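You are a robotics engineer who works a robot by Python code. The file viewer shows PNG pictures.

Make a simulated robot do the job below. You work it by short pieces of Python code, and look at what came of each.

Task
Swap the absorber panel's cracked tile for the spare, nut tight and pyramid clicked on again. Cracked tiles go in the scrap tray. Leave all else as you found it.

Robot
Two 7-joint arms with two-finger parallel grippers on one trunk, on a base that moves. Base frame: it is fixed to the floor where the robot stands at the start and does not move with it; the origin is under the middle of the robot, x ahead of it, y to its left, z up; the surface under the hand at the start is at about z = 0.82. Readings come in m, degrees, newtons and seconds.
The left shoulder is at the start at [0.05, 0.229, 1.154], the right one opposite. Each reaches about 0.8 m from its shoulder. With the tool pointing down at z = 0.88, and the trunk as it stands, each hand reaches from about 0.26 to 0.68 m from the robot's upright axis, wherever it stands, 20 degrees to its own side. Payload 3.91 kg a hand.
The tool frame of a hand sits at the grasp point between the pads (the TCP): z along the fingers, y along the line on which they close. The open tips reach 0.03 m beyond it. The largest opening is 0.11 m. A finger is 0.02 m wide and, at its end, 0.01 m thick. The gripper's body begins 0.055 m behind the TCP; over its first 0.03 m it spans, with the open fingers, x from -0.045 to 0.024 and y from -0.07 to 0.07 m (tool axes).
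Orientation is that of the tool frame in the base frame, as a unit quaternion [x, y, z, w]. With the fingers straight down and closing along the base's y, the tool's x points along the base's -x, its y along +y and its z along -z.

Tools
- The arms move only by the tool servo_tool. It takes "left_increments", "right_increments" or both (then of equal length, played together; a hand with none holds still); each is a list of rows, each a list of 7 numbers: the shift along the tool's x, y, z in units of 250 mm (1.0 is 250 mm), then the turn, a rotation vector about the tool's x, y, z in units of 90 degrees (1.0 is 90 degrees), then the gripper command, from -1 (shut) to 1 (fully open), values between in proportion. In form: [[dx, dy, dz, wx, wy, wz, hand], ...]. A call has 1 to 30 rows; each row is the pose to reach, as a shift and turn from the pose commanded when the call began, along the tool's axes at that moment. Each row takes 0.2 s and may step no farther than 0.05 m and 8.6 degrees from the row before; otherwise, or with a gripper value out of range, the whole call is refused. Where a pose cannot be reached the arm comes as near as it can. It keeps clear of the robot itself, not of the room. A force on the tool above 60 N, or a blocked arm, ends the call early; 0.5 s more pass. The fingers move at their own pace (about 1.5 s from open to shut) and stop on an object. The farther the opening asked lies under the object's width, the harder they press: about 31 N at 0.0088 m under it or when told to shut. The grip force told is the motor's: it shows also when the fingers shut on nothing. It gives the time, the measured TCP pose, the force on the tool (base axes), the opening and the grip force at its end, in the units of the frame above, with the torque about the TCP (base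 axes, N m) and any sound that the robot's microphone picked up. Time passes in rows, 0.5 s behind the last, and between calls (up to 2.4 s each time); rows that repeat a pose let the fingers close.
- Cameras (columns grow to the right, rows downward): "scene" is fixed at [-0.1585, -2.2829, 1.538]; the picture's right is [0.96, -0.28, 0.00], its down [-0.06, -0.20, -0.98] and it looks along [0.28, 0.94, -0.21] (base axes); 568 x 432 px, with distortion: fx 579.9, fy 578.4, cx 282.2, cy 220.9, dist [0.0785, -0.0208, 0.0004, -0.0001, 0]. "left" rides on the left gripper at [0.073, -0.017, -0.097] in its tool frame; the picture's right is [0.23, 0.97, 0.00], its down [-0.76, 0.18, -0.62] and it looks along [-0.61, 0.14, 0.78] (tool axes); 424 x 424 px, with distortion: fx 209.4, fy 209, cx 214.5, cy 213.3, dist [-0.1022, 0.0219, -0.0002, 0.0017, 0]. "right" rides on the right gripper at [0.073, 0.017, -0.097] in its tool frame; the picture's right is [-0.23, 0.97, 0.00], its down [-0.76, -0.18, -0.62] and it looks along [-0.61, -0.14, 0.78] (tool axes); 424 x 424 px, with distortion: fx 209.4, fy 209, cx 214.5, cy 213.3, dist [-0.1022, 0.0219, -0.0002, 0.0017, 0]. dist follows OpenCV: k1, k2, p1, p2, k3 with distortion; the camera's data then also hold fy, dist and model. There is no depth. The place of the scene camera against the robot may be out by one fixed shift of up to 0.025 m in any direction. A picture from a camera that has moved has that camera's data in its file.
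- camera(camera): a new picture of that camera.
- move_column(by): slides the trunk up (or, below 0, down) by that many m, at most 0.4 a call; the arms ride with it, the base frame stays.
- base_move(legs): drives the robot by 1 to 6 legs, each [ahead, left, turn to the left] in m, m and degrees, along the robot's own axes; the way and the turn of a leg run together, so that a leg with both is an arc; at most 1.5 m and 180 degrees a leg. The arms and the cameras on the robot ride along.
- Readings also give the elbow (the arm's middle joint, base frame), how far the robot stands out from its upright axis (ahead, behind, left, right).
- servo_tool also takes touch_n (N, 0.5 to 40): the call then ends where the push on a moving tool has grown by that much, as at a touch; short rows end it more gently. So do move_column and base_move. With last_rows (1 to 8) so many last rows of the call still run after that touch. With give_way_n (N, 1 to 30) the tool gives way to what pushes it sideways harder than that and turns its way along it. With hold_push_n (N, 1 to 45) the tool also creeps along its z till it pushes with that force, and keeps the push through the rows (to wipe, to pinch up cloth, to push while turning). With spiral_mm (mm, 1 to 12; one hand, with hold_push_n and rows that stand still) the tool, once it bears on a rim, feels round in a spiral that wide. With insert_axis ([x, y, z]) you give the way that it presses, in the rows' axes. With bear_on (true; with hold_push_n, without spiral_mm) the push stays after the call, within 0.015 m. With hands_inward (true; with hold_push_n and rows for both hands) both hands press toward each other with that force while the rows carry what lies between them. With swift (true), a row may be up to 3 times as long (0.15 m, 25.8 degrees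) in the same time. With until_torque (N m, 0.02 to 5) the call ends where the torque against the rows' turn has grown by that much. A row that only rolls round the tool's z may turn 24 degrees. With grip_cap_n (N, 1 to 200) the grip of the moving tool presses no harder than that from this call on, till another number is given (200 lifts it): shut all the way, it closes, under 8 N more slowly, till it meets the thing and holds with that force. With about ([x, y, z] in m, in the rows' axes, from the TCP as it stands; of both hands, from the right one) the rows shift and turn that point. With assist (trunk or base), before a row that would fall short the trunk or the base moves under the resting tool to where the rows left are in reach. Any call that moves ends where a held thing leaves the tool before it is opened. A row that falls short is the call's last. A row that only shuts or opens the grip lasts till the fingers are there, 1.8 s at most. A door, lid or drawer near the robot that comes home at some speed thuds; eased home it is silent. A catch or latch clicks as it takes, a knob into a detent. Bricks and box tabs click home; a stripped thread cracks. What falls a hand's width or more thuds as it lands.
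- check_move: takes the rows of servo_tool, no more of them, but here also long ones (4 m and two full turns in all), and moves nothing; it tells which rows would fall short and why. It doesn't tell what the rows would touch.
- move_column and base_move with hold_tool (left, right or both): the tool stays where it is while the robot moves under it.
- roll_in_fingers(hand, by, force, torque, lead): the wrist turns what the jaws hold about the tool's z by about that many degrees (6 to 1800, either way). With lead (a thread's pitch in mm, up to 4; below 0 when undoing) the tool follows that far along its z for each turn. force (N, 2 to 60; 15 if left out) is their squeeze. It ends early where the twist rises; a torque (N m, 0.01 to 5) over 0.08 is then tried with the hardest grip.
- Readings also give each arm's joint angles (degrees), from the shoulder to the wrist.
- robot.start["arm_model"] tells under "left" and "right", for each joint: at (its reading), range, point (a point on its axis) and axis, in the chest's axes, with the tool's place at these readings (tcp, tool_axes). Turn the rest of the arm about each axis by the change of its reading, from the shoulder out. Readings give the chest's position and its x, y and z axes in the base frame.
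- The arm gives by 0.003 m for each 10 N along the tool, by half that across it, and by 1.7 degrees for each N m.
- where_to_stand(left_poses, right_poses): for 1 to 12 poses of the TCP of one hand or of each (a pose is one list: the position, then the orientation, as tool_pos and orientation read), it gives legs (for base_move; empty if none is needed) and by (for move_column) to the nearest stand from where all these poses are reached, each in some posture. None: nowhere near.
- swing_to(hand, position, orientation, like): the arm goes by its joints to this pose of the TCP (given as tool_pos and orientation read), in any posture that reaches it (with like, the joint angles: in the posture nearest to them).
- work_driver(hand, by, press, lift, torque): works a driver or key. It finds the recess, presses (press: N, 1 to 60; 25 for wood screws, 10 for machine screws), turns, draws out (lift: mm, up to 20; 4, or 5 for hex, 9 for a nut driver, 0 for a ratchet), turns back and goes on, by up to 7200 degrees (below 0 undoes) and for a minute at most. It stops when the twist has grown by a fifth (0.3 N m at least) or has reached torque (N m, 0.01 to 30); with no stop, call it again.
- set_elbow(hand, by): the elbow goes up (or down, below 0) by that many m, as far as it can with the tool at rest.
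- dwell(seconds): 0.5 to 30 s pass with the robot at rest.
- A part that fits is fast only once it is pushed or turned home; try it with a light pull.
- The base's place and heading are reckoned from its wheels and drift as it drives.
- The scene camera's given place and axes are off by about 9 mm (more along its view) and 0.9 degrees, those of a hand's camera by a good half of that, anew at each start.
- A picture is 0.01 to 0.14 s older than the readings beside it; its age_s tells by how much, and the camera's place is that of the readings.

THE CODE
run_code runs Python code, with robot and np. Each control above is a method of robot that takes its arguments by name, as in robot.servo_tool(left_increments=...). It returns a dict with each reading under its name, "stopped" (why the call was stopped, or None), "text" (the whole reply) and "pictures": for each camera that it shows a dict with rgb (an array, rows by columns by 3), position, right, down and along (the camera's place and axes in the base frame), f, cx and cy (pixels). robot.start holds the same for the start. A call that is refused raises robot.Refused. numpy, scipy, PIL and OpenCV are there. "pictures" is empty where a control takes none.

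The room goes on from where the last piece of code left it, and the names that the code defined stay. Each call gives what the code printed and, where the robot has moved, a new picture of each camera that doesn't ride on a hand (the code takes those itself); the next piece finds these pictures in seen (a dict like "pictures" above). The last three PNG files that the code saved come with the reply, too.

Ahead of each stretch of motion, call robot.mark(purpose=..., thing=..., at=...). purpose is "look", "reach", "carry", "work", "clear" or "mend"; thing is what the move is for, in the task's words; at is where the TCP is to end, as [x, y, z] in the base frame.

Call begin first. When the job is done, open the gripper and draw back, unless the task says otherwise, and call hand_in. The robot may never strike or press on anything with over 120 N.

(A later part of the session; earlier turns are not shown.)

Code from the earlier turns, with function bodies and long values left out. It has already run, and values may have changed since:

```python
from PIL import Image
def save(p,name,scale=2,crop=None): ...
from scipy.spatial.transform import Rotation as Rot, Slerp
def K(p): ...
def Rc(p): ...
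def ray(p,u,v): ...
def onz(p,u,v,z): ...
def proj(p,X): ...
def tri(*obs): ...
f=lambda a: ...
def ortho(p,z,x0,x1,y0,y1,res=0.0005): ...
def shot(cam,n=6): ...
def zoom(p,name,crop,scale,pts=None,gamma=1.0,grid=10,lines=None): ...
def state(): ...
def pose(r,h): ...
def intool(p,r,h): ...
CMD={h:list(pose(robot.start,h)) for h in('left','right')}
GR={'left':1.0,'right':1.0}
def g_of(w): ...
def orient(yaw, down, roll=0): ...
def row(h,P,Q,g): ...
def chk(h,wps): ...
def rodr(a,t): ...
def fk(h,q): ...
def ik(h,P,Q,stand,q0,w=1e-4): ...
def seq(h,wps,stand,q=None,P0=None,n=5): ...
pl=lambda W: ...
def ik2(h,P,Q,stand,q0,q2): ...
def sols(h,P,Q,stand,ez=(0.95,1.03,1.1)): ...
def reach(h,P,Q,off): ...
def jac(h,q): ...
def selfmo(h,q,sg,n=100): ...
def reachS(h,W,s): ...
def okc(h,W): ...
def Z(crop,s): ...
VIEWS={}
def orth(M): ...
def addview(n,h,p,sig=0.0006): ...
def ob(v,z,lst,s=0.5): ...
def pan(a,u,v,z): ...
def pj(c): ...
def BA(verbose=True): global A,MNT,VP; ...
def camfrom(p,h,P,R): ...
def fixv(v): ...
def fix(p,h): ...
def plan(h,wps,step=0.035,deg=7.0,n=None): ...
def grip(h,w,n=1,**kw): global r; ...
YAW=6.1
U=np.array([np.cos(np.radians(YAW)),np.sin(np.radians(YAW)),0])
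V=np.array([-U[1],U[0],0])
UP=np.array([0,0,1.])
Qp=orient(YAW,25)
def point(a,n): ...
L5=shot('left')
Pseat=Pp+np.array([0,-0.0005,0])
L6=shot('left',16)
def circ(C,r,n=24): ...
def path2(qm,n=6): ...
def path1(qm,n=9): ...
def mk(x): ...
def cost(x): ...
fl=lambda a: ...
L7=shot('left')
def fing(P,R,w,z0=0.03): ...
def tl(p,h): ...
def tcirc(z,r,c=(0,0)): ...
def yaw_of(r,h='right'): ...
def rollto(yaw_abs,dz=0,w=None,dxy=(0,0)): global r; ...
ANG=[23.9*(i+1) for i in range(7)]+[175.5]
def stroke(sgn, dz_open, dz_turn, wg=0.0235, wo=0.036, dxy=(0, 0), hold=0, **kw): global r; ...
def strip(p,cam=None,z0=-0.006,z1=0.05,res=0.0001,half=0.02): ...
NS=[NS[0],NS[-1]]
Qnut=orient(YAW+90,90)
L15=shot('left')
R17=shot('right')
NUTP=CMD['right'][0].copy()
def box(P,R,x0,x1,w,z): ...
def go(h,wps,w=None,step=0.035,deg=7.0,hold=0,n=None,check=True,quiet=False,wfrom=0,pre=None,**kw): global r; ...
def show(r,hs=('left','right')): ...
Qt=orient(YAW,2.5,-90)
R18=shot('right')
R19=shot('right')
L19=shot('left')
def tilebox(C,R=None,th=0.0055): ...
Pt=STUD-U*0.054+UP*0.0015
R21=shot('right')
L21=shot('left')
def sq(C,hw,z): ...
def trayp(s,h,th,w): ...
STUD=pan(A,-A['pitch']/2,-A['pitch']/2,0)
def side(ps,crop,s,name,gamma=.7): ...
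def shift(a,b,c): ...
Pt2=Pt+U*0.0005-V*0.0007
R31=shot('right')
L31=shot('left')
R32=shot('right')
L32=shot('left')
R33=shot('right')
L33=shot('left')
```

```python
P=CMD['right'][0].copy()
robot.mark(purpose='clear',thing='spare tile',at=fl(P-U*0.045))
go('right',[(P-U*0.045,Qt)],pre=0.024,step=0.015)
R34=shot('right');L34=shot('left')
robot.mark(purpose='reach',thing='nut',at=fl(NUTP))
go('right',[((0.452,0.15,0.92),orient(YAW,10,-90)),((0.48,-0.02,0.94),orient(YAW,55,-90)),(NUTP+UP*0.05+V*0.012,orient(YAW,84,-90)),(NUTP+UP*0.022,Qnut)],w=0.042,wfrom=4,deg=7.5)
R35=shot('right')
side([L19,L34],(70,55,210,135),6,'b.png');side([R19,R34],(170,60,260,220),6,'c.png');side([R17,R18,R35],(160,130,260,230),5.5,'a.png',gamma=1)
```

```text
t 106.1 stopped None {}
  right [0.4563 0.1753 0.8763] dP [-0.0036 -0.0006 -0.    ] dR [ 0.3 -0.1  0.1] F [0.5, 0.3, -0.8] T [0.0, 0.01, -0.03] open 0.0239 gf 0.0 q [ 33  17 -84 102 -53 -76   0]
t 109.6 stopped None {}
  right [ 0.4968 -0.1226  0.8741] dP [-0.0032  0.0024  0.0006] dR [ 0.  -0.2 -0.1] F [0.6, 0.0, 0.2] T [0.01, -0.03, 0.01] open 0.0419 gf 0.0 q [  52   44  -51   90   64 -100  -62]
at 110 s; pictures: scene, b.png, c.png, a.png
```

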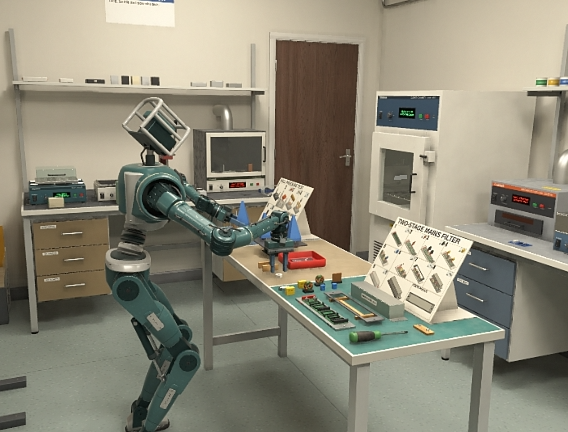

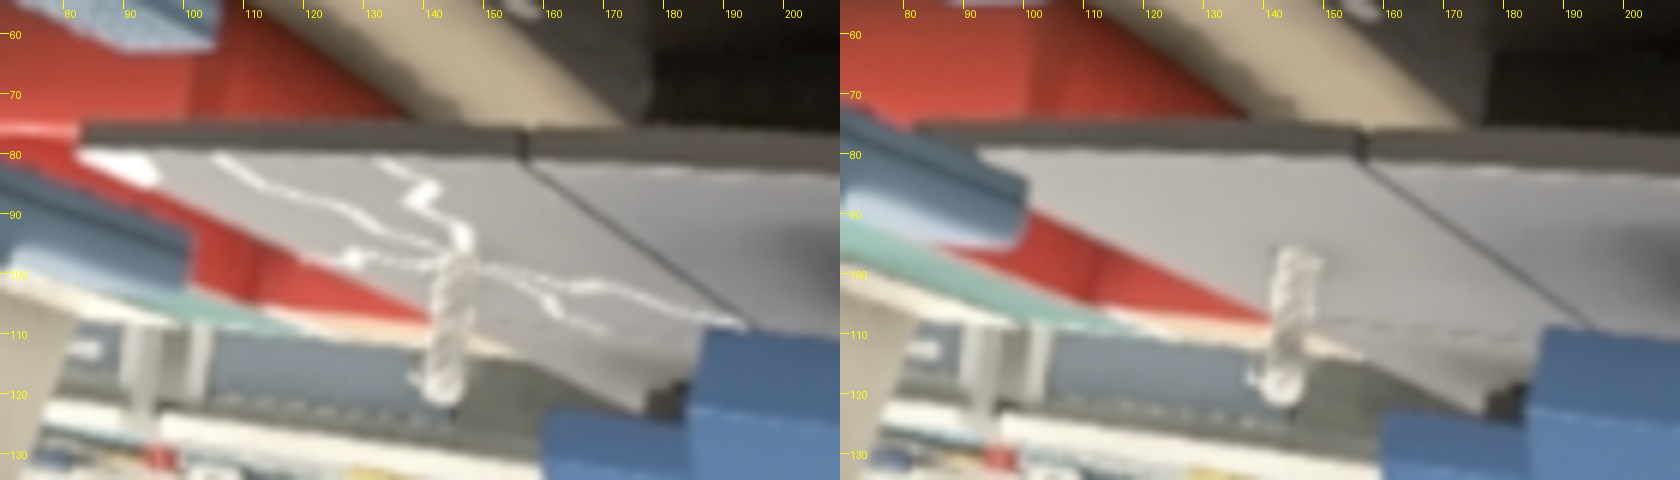

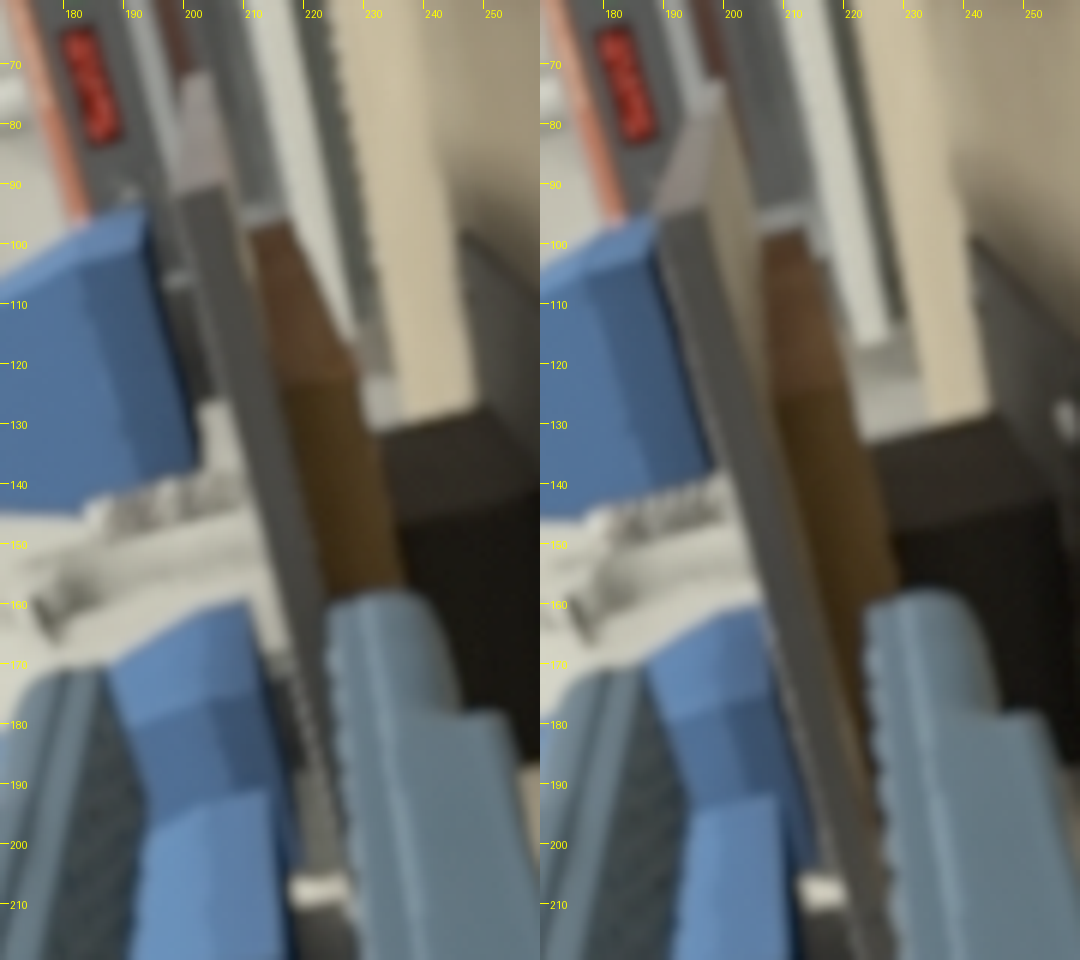

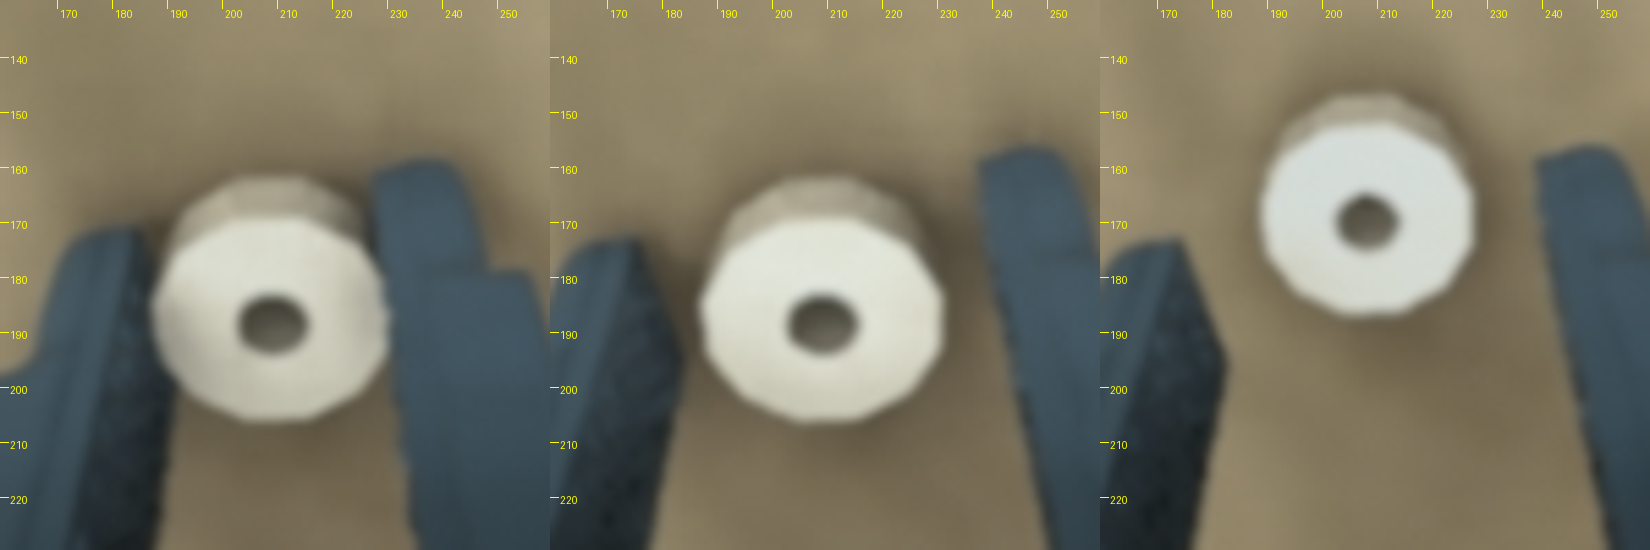

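```python
T=tl(R35,'right');a=onz(T,208.0,169.9,0.0407);b=onz(T,209.1,188.4,0.0185);print(a,b)
d=Qnut.apply([a[0]-b[0]*0.5,a[1]-b[1],0]);print(d)
go('right',[(NUTP+d,Qnut)],step=0.01)
R36=shot('right')
grip('right',0.0225,2)
R37=shot('right');print(shift(R17,R37,(199,179,220,198)))
side([R17,R36,R37],(160,130,260,230),5.5,'a.png',gamma=1)
```

```text
[ 0.0009 -0.0012  0.0407] [-0.0012 -0.0006  0.0185]
[ 0.0007 -0.0014 -0.    ]
t 110.9 stopped None {}
  right [ 0.4991 -0.1271  0.8509] dP [-0.0016 -0.0007 -0.0006] dR [ 0.2  0.  -0.1] F [-0.3, -0.2, 0.6] T [0.0, 0.01, 0.01] open 0.0419 gf 0.1 q [ 50  44 -52  88  62 -96 -63]
t 111.9 stopped None {}
  right [ 0.4991 -0.1271  0.8508] dP [-0.0016 -0.0007 -0.0007] dR [ 0.2  0.  -0.1] F [0.36, 0.08, -0.2] T [0.01, -0.03, -0.05] open 0.0269 gf 15.4 q [ 50  44 -52  88  62 -96 -64]
(array([0.86, 3.81], dtype=float32), 0.997)
at 112 s; pictures: scene, a.png
```

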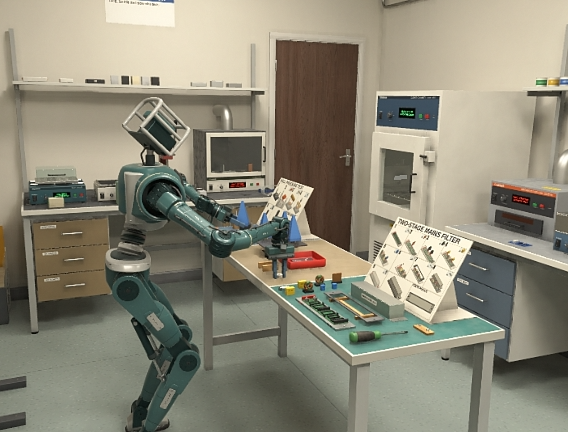

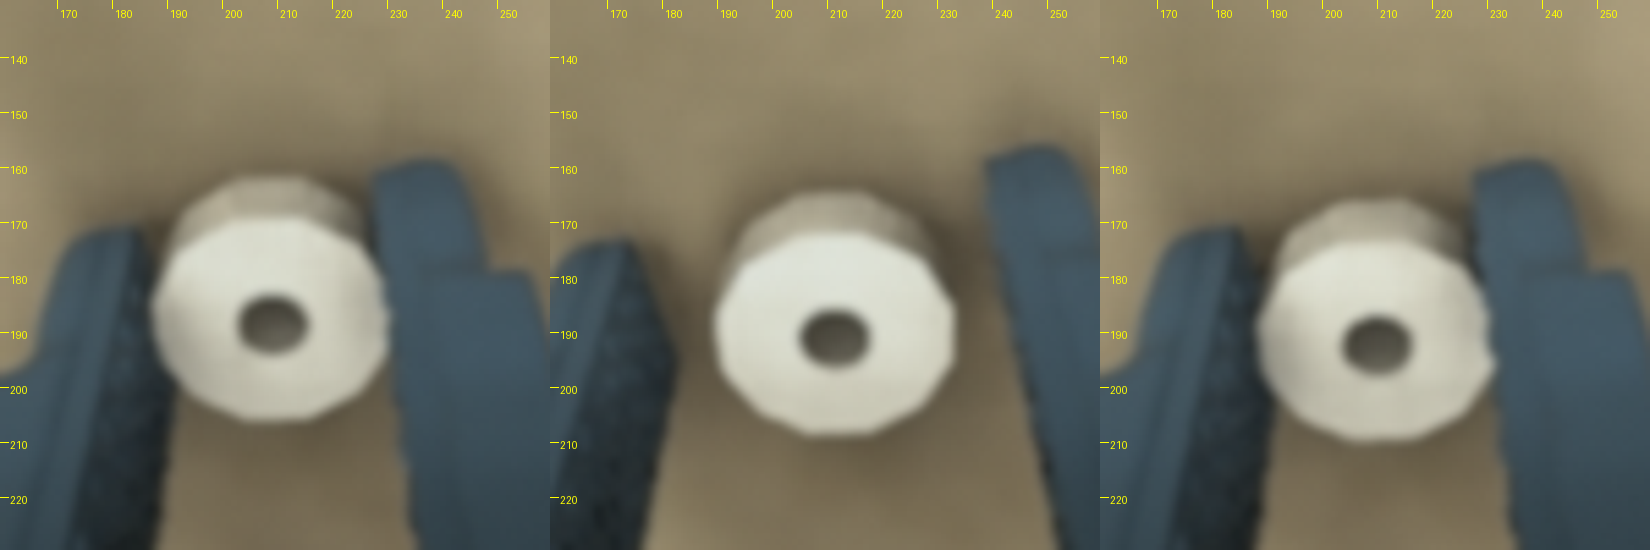

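```python
nt=onz(T,209.96,192.2,0.0177);print(nt)
Pa=STUD+UP*0.0655-Qnut.apply([nt[0],nt[1],0])+np.array([0.0012,0,0])
robot.mark(purpose='carry',thing='nut',at=fl(STUD+UP*0.036))
P=CMD['right'][0]
go('right',[(P+UP*0.05+V*0.008,Qnut),((0.53,0.02,0.95),Qnut),(Pa+UP*0.014-V*0.012,Qnut),(Pa,Qnut)],step=0.03,hold=1)
R38=shot('right');L38=shot('left');addview('R38','right',R38,0.001)
zoom(R38,'a.png',(110,70,310,250),5.5,gamma=0.9);Image.fromarray(np.hstack([strip(p,res=0.00006) for p in (L34,L15,L38)])).save('b.png')
```

```text
[-0.0037 -0.0007  0.0177]
t 115.3 stopped None {}
  right [0.5578 0.1841 0.9391] dP [-0.0025  0.0009 -0.0013] dR [ 0.2  0.  -0.1] F [-0.2, 0.6, 0.5] T [0.01, 0.01, -0.01] open 0.0269 gf 15.1 q [ 77  -3 -68  51  65 -98 -46]
at 115 s; pictures: scene, a.png, b.png
```

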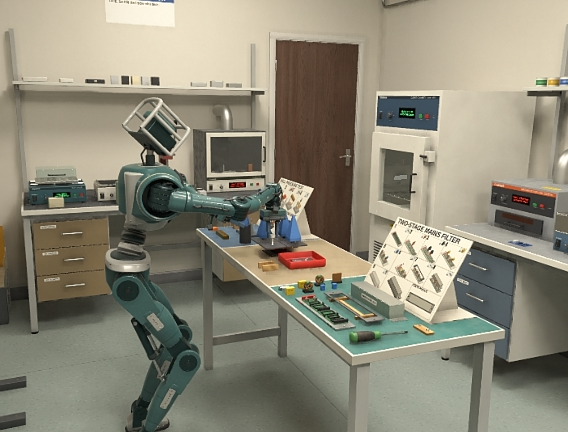

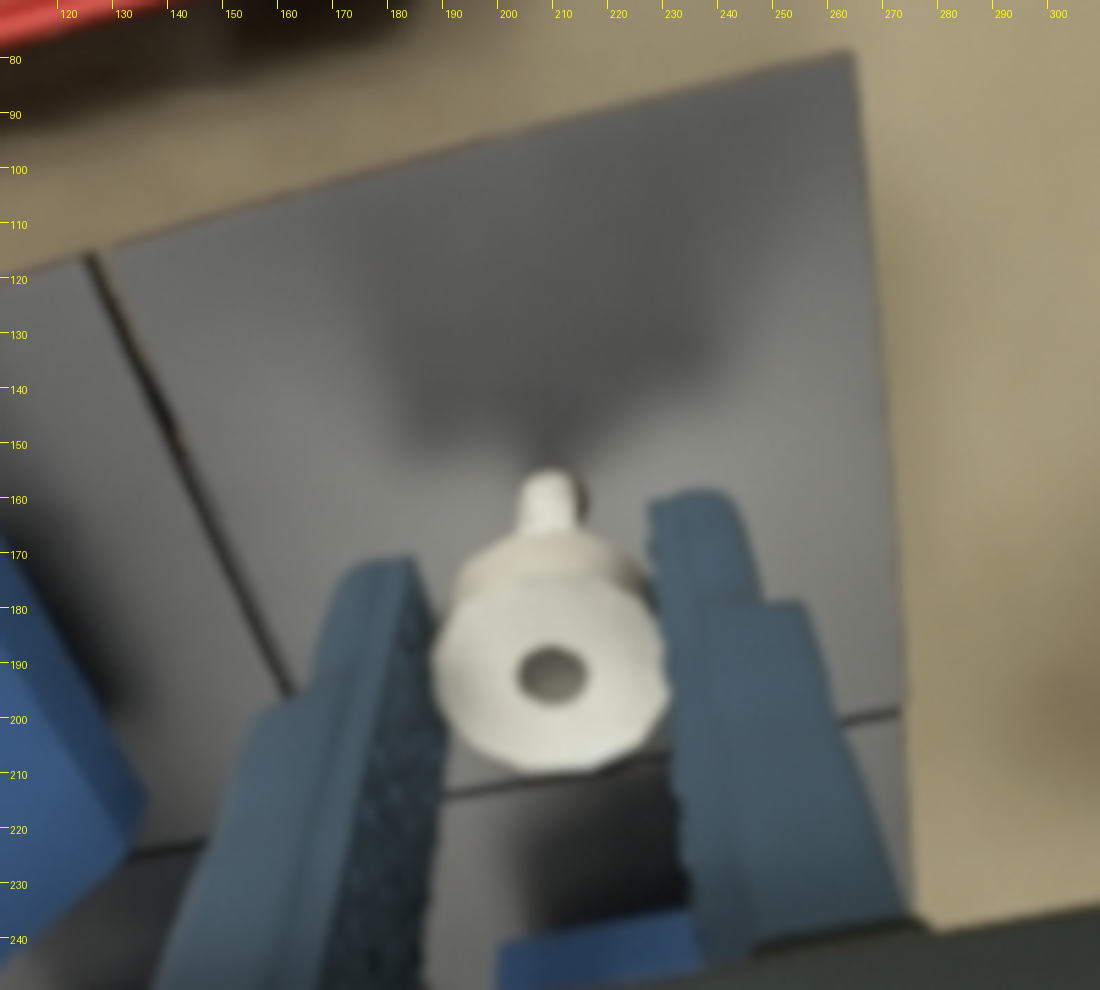

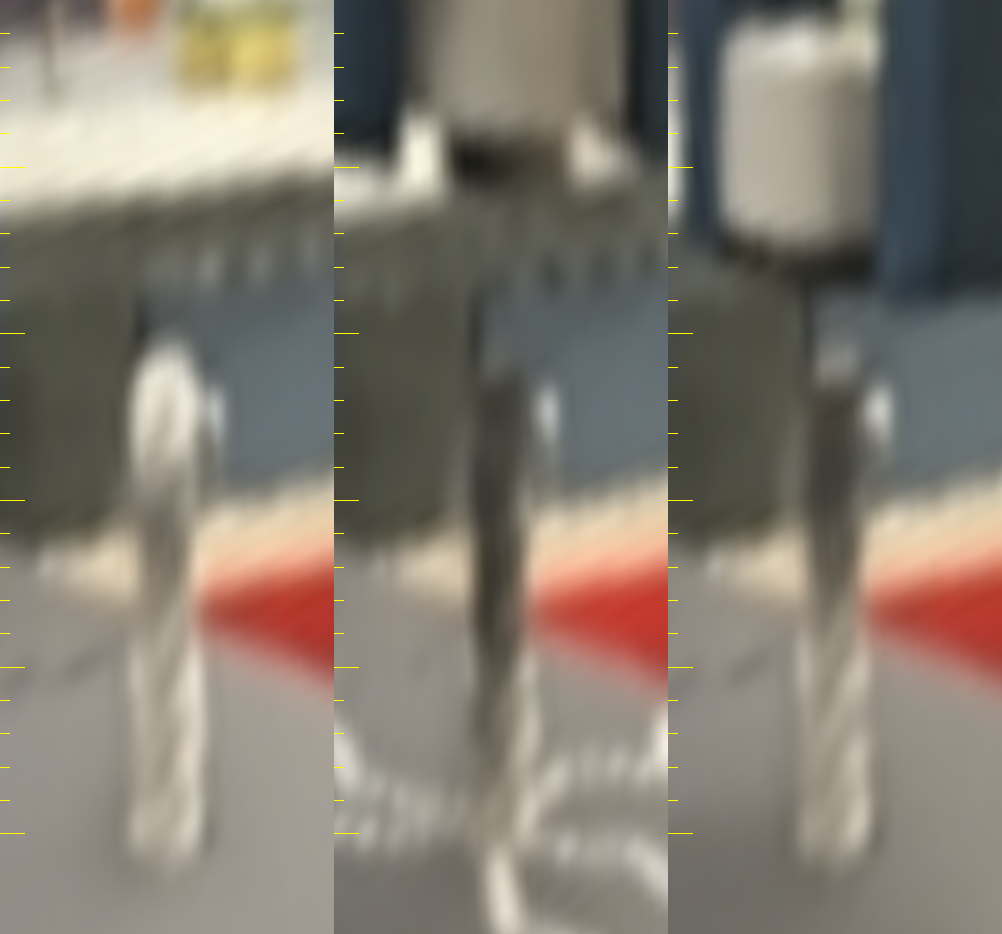

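```python
b=onz(T,208.9,159.3,0.0648);print(b-nt,Qnut.apply([*(b-nt)[:2],0]))
b15=onz(T,209.0,151.7,0.0733)-onz(T,209.1,188.4,0.0185);print('ref',b15)
d=Qnut.apply([*(b-nt)[:2],0]);d=0.5*d+0.5*np.array([0.0004,0.0005,0]);assert np.linalg.norm(d)<0.002
Pb=Pa+d;Pb[2]=STUD[2]+0.0317+0.001
go('right',[(Pa+d-UP*0.002,Qnut),(Pb,Qnut)],n=14,touch_n=4)
CMD['right'][0][:2]=Pb[:2]
R39=shot('right');L39=shot('left')
zoom(R39,'a.png',(160,130,260,230),7,gamma=0.9);Image.fromarray(np.hstack([strip(p,res=0.00006) for p in (L7,NS[2],L39)])).save('b.png')
```

```text
[ 0.0019 -0.0008  0.0471] [ 0.001  -0.0018 -0.    ]
ref [ 0.0025 -0.0001  0.0548]
t 118.7 stopped stopped in row 14 (right hand): the force on the tool changed by as much as was asked; the commanded pose now lies on the row's line, as far along as the tool got {}
  right [0.5603 0.184  0.9098] dP [-0.0007  0.0015  0.0022] dR [ 0.4 -0.2  0.1] F [0.1, 1.3, 0.7] T [0.01, 0.01, 0.01] open 0.0269 gf 15.6 q [ 74  -4 -69  50  64 -95 -47]
at 119 s; pictures: scene, a.png, b.png
```

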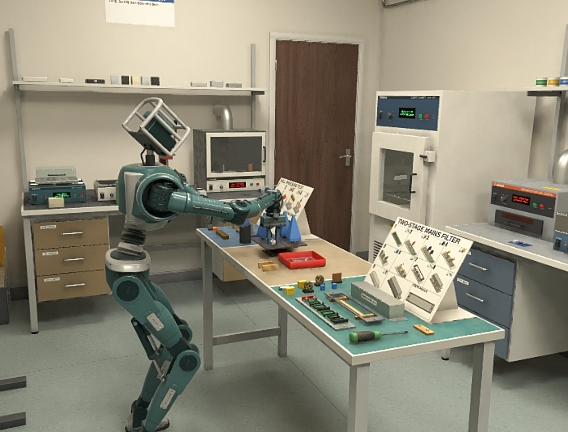

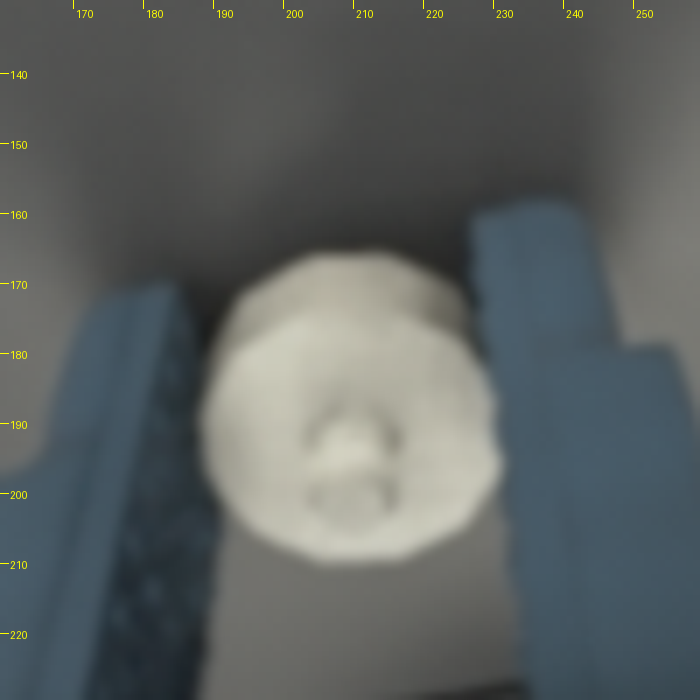

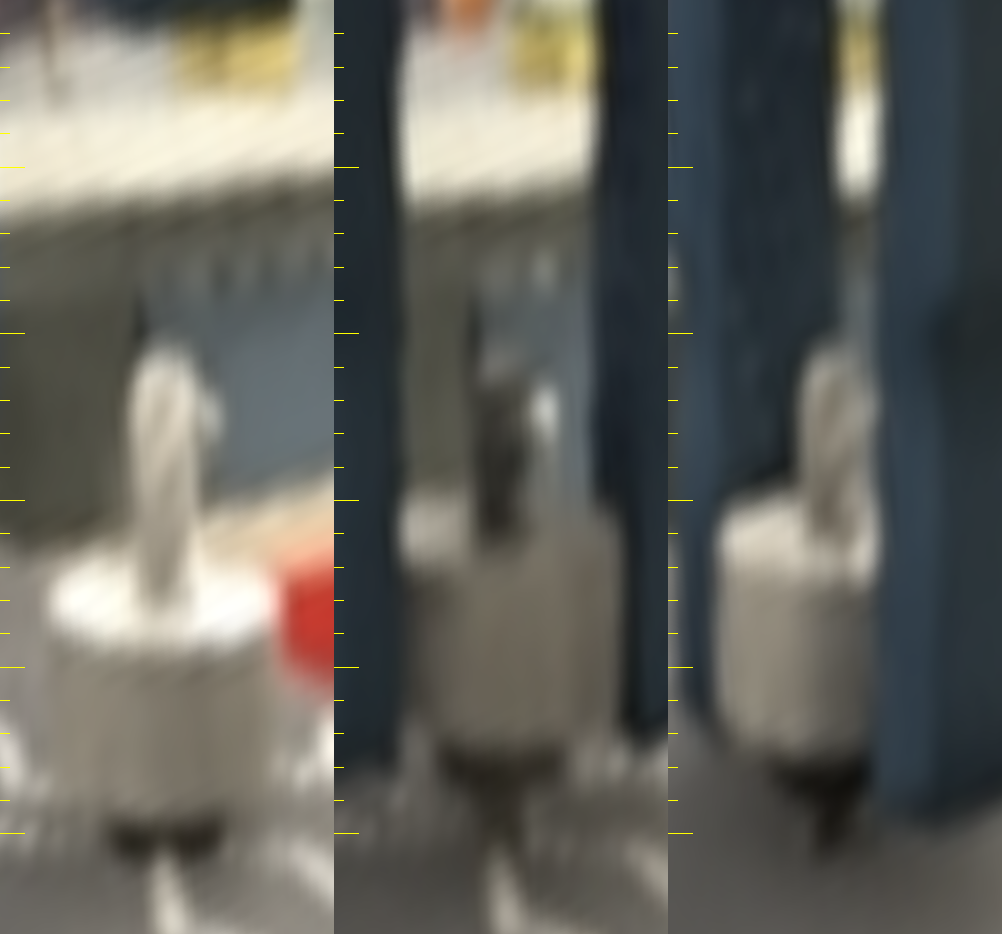

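```python
robot.mark(purpose='work',thing='nut (tighten)',at=[0.5609,0.1867,0.907])
P0=CMD['right'][0].copy();Pc=np.array([0.5611,0.1866,0.9102])
go_,gc=g_of(0.037),g_of(0.023);s1=Qnut.inv().apply(Pc-P0)/0.25;s2=s1+np.array([0,0,0.0014/0.25])
rows=[[0,0,0,0,0,0,go_],[*s1,0,0,-5/90,go_]]+[[*s1,0,0,-a/90,go_] for a in(25,45,65)]+[[*s1,0,0,-65/90,gc]]
rows+=[[*s2,0,0,(-65+8.2)/90,gc]]+[[*s2,0,0,(-65+8.2+a)/90,gc] for a in ANG[:7]]
r=robot.servo_tool(right_increments=[fl(x) for x in rows],until_torque=0.25);GR['right']=gc
CMD['right']=[Pc-UP*0.0014,orient(YAW+155-175.5,90)];show(r,('right',))
TS=[L7,L39,shot('left',3)]
for i in range(2):
    if r['stopped']: break
    stroke(1,0.0006 if i==0 else 0,-0.0006,wg=0.023,until_torque=0.25);TS.append(shot('left',3))
R40=shot('right')
Image.fromarray(np.hstack([strip(p) for p in TS])).save('a.png');zoom(tl(R40,'right'),'b.png',(140,120,280,240),7,lines=[tcirc(0.018,.014)])
```

```text
t 122.5 stopped None {}
  right [0.5591 0.1877 0.9095] dP [-0.002   0.0011  0.0007] dR [-0.1 -0.1 -0.1] F [0.2, 0.6, 2.7] T [0.04, 0.02, 0.05] open 0.027 gf 12.4 q [  70   -7  -57   48   50 -100   60]
127.3 None None [0.5584, 0.1868, 0.9104] cmd z 0.9088 F [-4.3, -0.6, 2.1] [-0.04, 0.17, 0.02] 0.0269 14.7 yaw -20.4
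132.6 None None [0.5592, 0.1867, 0.9077] cmd z 0.9082 F [-3.5, -1.5, -0.6] [-0.05, 0.13, 0.03] 0.0266 12.0 yaw -20.6
at 133 s; pictures: scene, a.png, b.png
```

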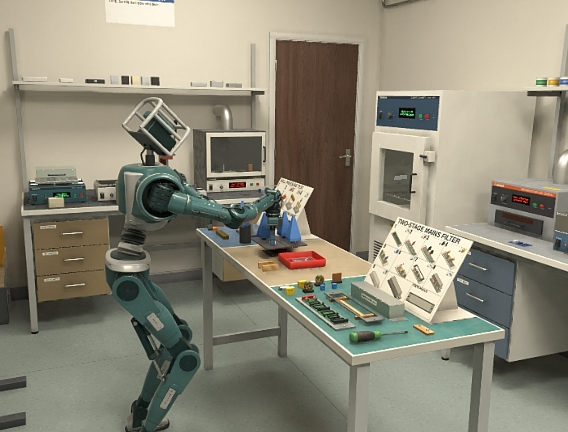

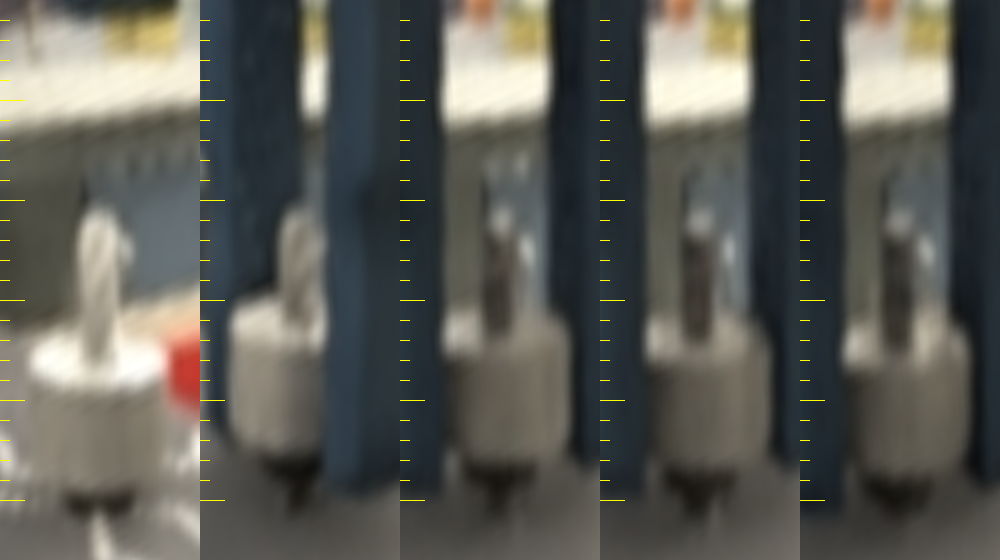

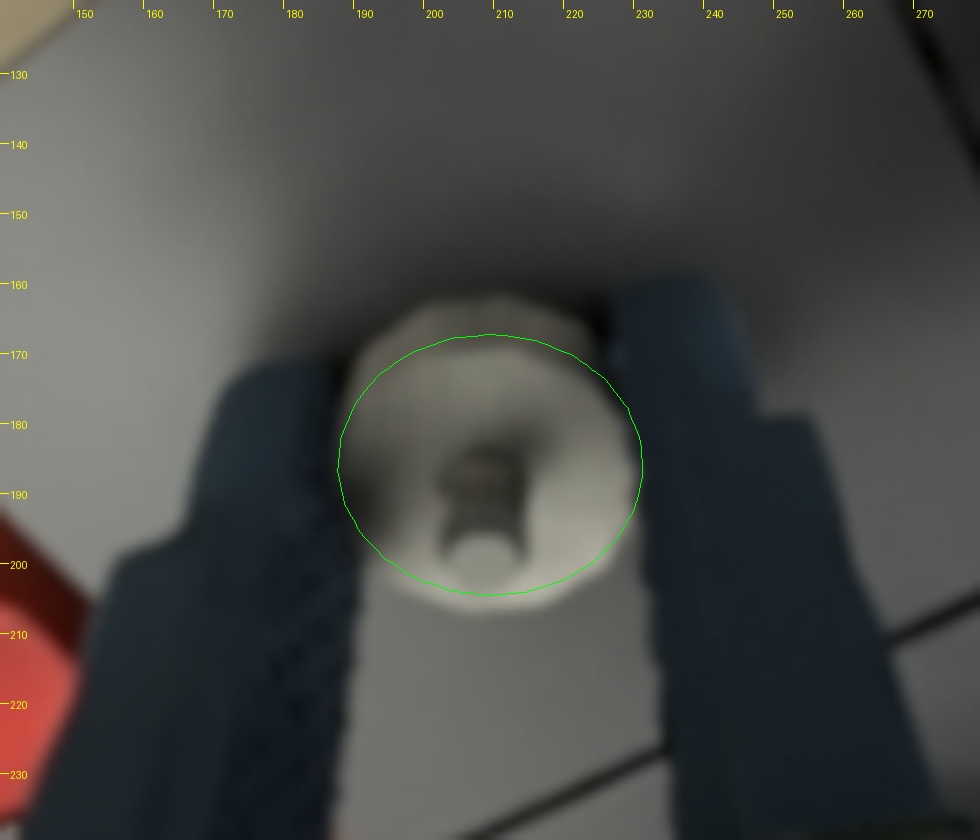

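```python
TS=[L7,TS[-1]]
for i in range(4):
    stroke(1,0,-0.0006,wg=0.023,dxy=(-0.0003,0) if i==0 else (0,0),until_torque=0.18);TS.append(shot('left',3))
    if r['stopped'] or abs(r['right_torque'][2])>0.12: break
show(r,('right',))
R41=shot('right')
Image.fromarray(np.hstack([strip(p) for p in TS])).save('a.png');zoom(R41,'b.png',(0,0,424,300),2.5,gamma=.7,grid=20)
```

```text
138.0 None None [0.5593, 0.1866, 0.9072] cmd z 0.9076 F [-1.1, 0.6, 0.6] [0.06, -0.03, 0.05] 0.0268 11.7 yaw -20.7
143.0 None None [0.5592, 0.187, 0.9071] cmd z 0.9070 F [-0.1, -0.9, 0.6] [0.03, -0.07, 0.03] 0.0267 13.0 yaw -20.2
147.9 None None [0.5606, 0.1877, 0.9062] cmd z 0.9064 F [0.1, 1.1, 0.5] [0.02, 0.01, 0.03] 0.0269 12.9 yaw -20.6
152.1 stopped in row 14 (right hand): the torque grew by the amount asked; the commanded pose is now the measured one None [0.5609, 0.1878, 0.9065] cmd z 0.9058 F [0.6, 0.6, 1.0] [0.01, 0.07, -0.04] 0.0269 12.6 yaw 86.5
t 152.1 stopped stopped in row 14 (right hand): the torque grew by the amount asked; the commanded pose is now the measured one {}
  right [0.5609 0.1878 0.9065] dP [0.0001 0.0012 0.0007] dR [ -0.   -0.3 107. ] F [0.6, 0.6, 1.0] T [0.01, 0.07, -0.04] open 0.0269 gf 12.6 q [ 74  -5 -68  48  62 -96 -44]
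at 152 s; pictures: scene, a.png, b.png
```

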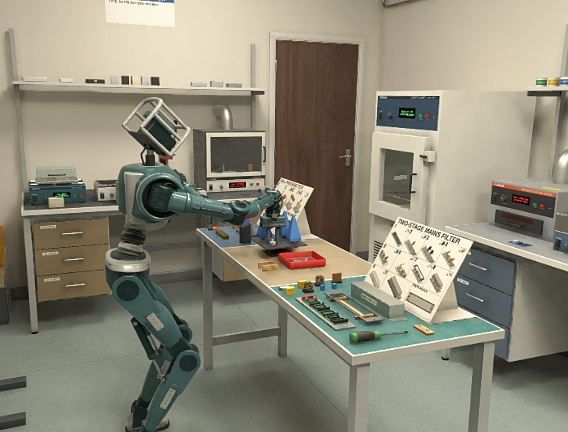

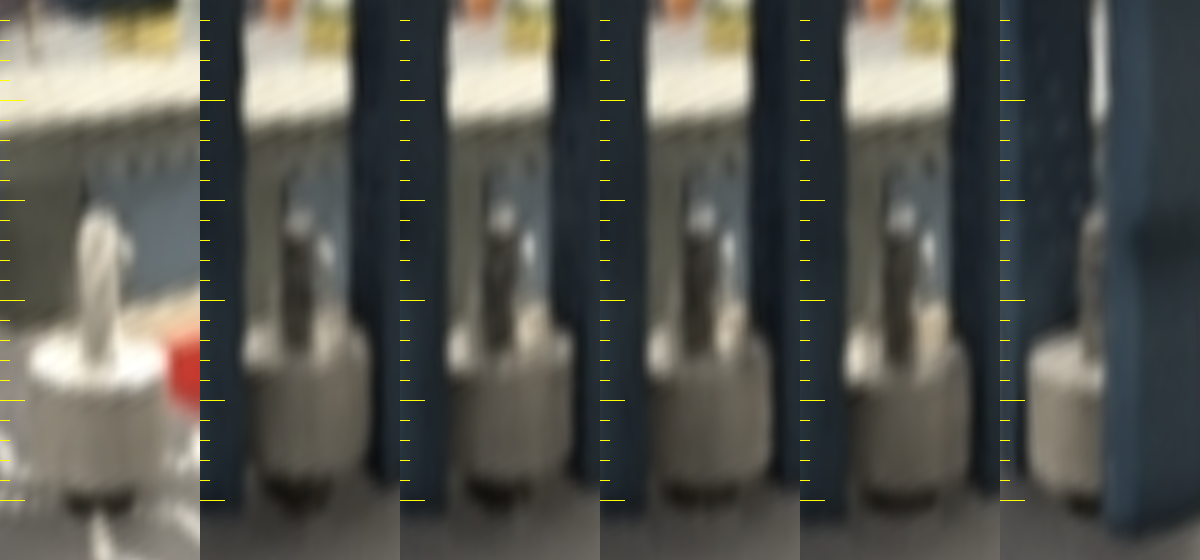

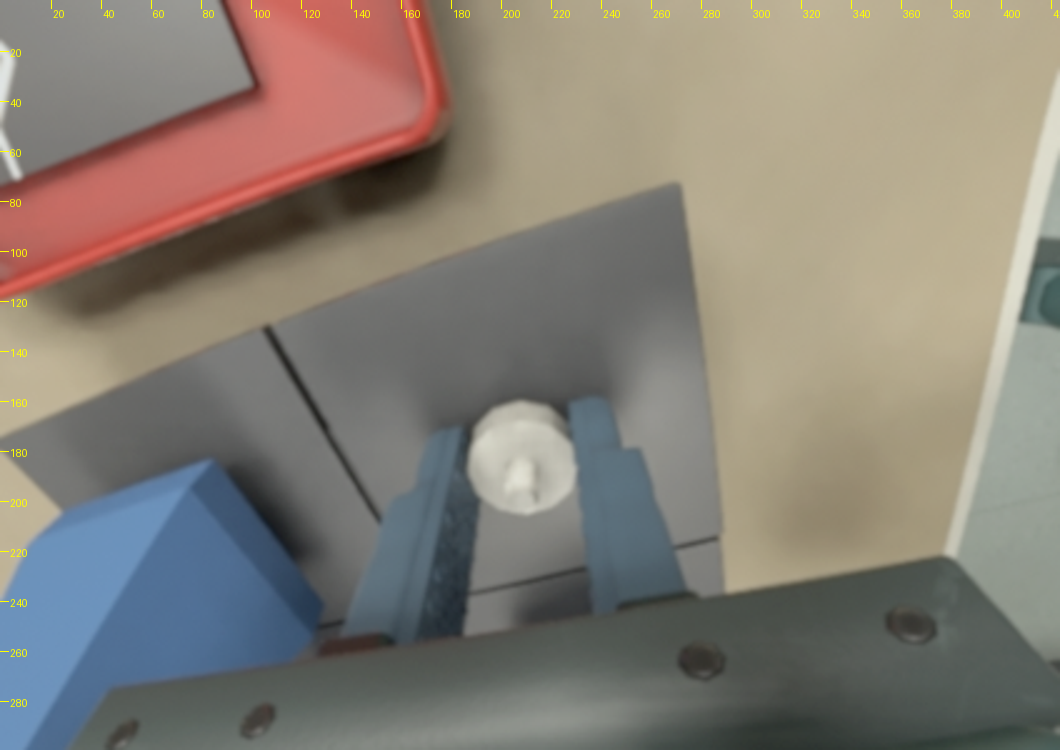

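```python
CMD['right']=list(pose(r,'right'))
def twist(deg,n,first=False,**kw):
    global r
    rows=([[0,0,0,0,0,0,-1]] if first else [])+[[0,0,0,0,0,deg*(i+1)/n/90,-1] for i in range(n)]
    r=robot.servo_tool(right_increments=rows,**kw);GR['right']=-1
    CMD['right'][1]=CMD['right'][1]*Rot.from_euler('z',deg,degrees=True)
    if r['stopped']: CMD['right']=list(pose(r,'right'))
    print(r['clock'],r['stopped'],r.get('heard'),'yaw %.1f'%(yaw_of(r)-YAW),r['right_force'],r['right_torque'],r['right_opening'],r['right_finger_force'])
twist(8,4,True,until_torque=0.5)
R42=shot('right')
side([R41,R42],(170,145,250,225),8,'a.png',gamma=1)
```

```text
154.4 None None yaw 79.3 [3.9, -1.1, 1.0] [0.07, 0.21, 0.36] 0.0262 29.7
at 154 s; pictures: scene, a.png
```

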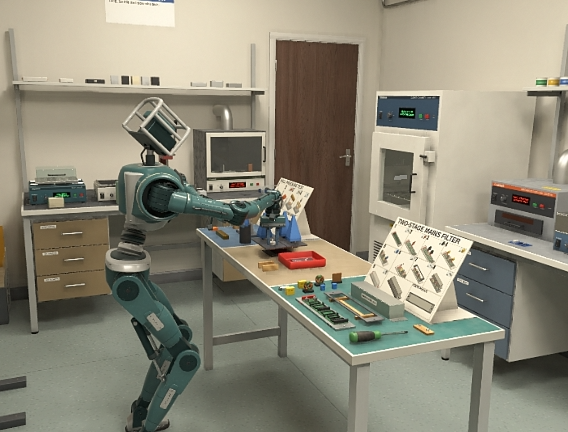

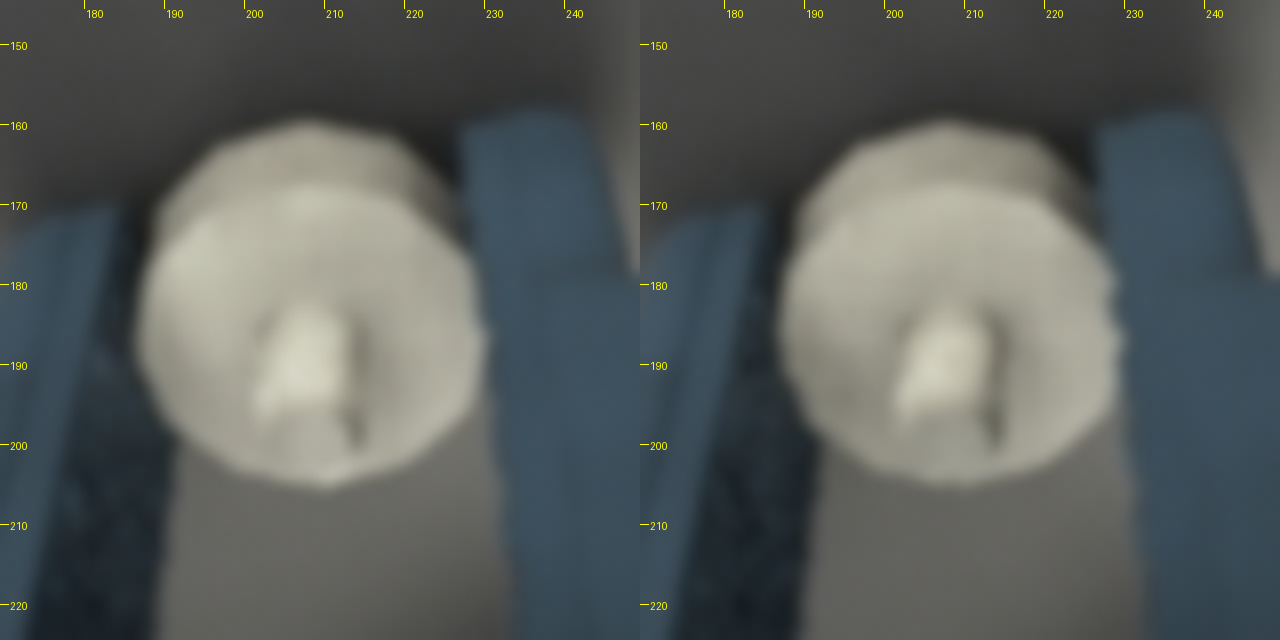

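```python
twist(10,6,until_torque=0.15)
R43=shot('right')
side([R42,R43],(170,145,250,225),8,'a.png',gamma=1);zoom(R43,'b.png',(0,0,424,300),2.5,gamma=.7,grid=20)
```

```text
156.4 stopped in row 5 (right hand): the torque grew by the amount asked; the commanded pose is now the measured one None yaw 72.5 [0.1, 0.6, 0.0] [0.09, 0.11, -0.06] 0.0268 29.4
at 156 s; pictures: scene, a.png, b.png
```

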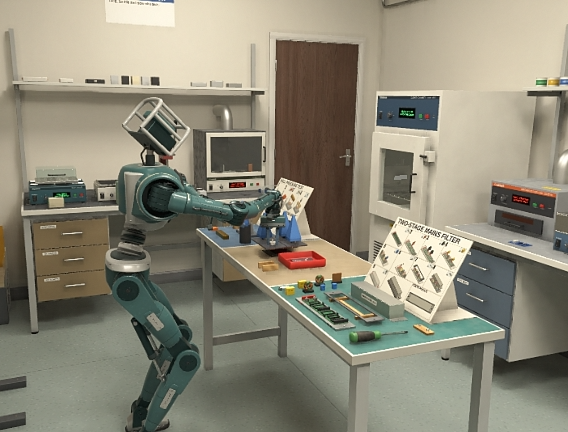

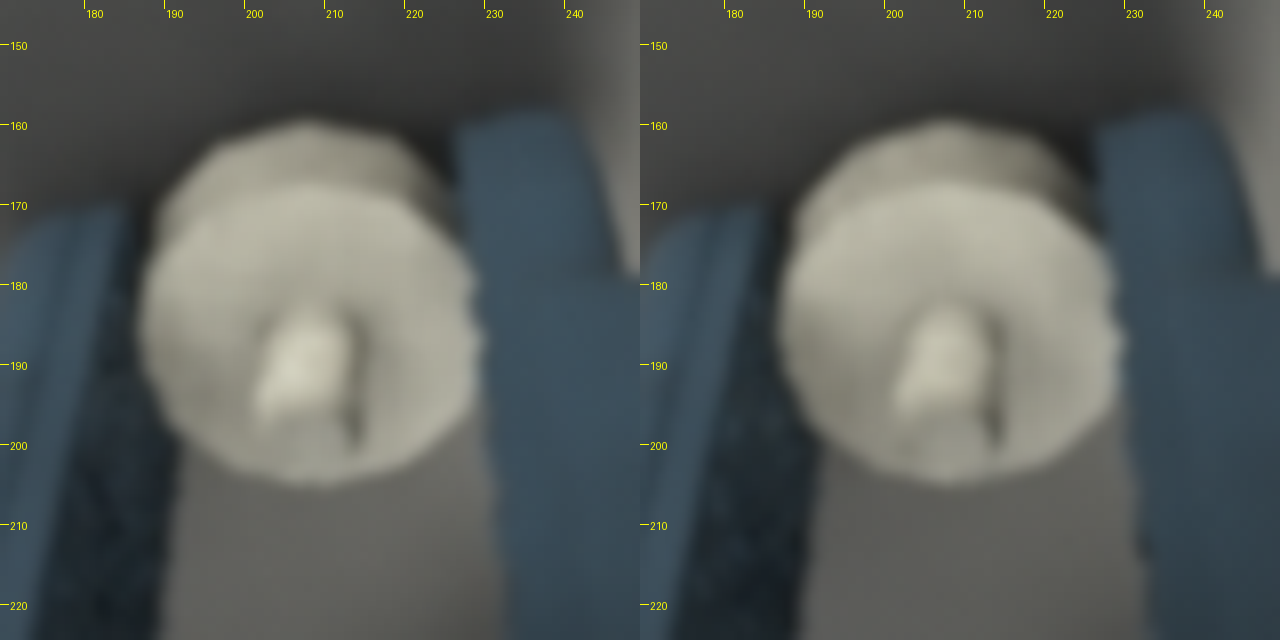

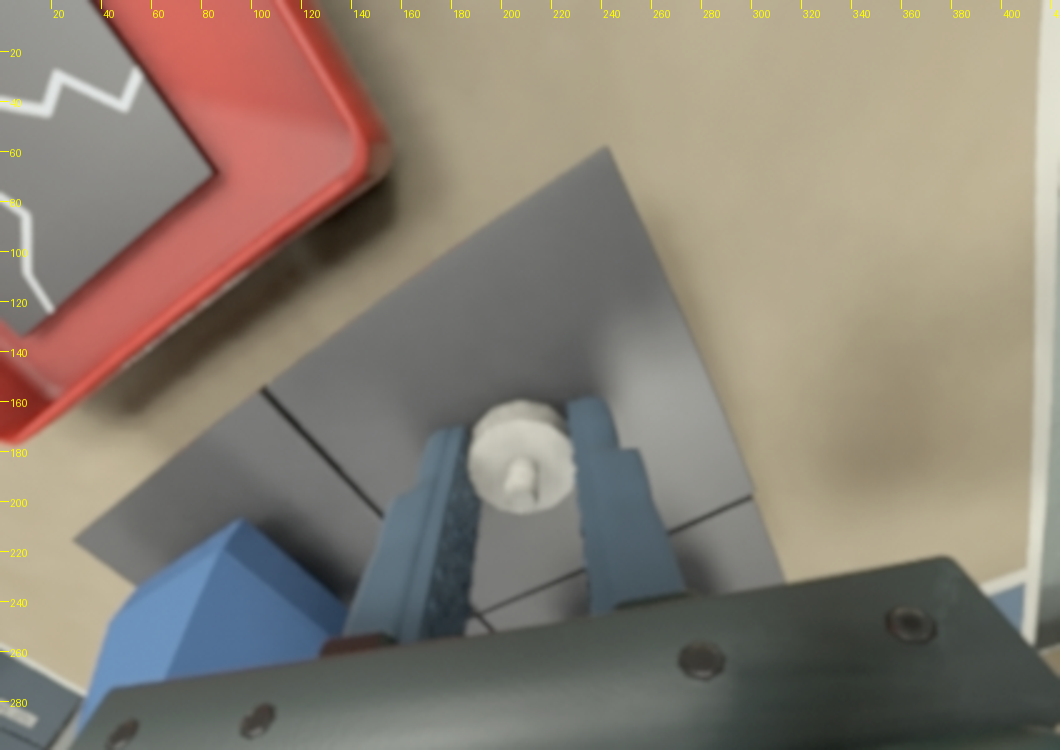

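```python
P,Q=CMD['right']
Rpark=(np.array([0.55,0.02,0.965]),orient(85,60))
robot.mark(purpose='clear',thing='nut',at=fl(Rpark[0]))
go('right',[(P+UP*0.045,Q),(P+UP*0.06-V*0.04,orient(80,84)),Rpark],pre=0.042,w=0.08,wfrom=6,step=0.03)
R44=shot('right');L44=shot('left')
robot.mark(purpose='carry',thing='pyramid',at=fl(Pseat))
go('left',[(Pseat+UP*0.045-U*0.08+V*0.02,orient(0,25)),(Pseat+UP*0.032-U*0.015,Qp),(Pseat+UP*0.019,Qp)],step=0.03,hold=1)
R45=shot('right');L45=shot('left');addview('L45','left',L45,0.001)
side([L5,L45],(140,90,300,230),5.5,'a.png');side([R44,R45],(140,140,290,260),5.5,'b.png')
print(shift(L5,L45,(158,170,185,205)),shift(L6,L45,(158,170,185,205)),shift(L5,L45,(255,185,285,225)),shift(L6,L45,(255,185,285,225)))
print(VIEWS['L5']['P'],VIEWS['L6']['P'],VIEWS['L45']['P'])
```

```text
t 159.3 stopped None {}
  right [0.5466 0.0192 0.9671] dP [-0.0034 -0.0008  0.0021] dR [-0.1 -0.2  0.2] F [-0.2, 0.3, 0.0] T [-0.01, 0.0, 0.0] open 0.0806 gf 0.1 q [ 60  31 -43  81  80 -92 -47]
t 161.7 stopped None {}
  left [0.5483 0.1854 0.9231] dP [ 0.0005 -0.0006 -0.0003] dR [ 0.3 -0.   0.1] F [0.7, 0.3, 0.5] T [0.0, 0.02, 0.03] open 0.0551 gf 30.8 q [ 66  17 -92 100   1 -88  94]
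(array([0.1 , 0.16], dtype=float32), 0.968) (array([0.03, 0.08], dtype=float32), 0.885) (array([-0.35, -0.32], dtype=float32), 0.777) (array([ 0.04, -0.16], dtype=float32), 0.949)
[0.5452 0.187  0.903 ] [0.5472 0.1855 0.9502] [0.5469 0.1867 0.9205]
at 162 s; pictures: scene, a.png, b.png
```

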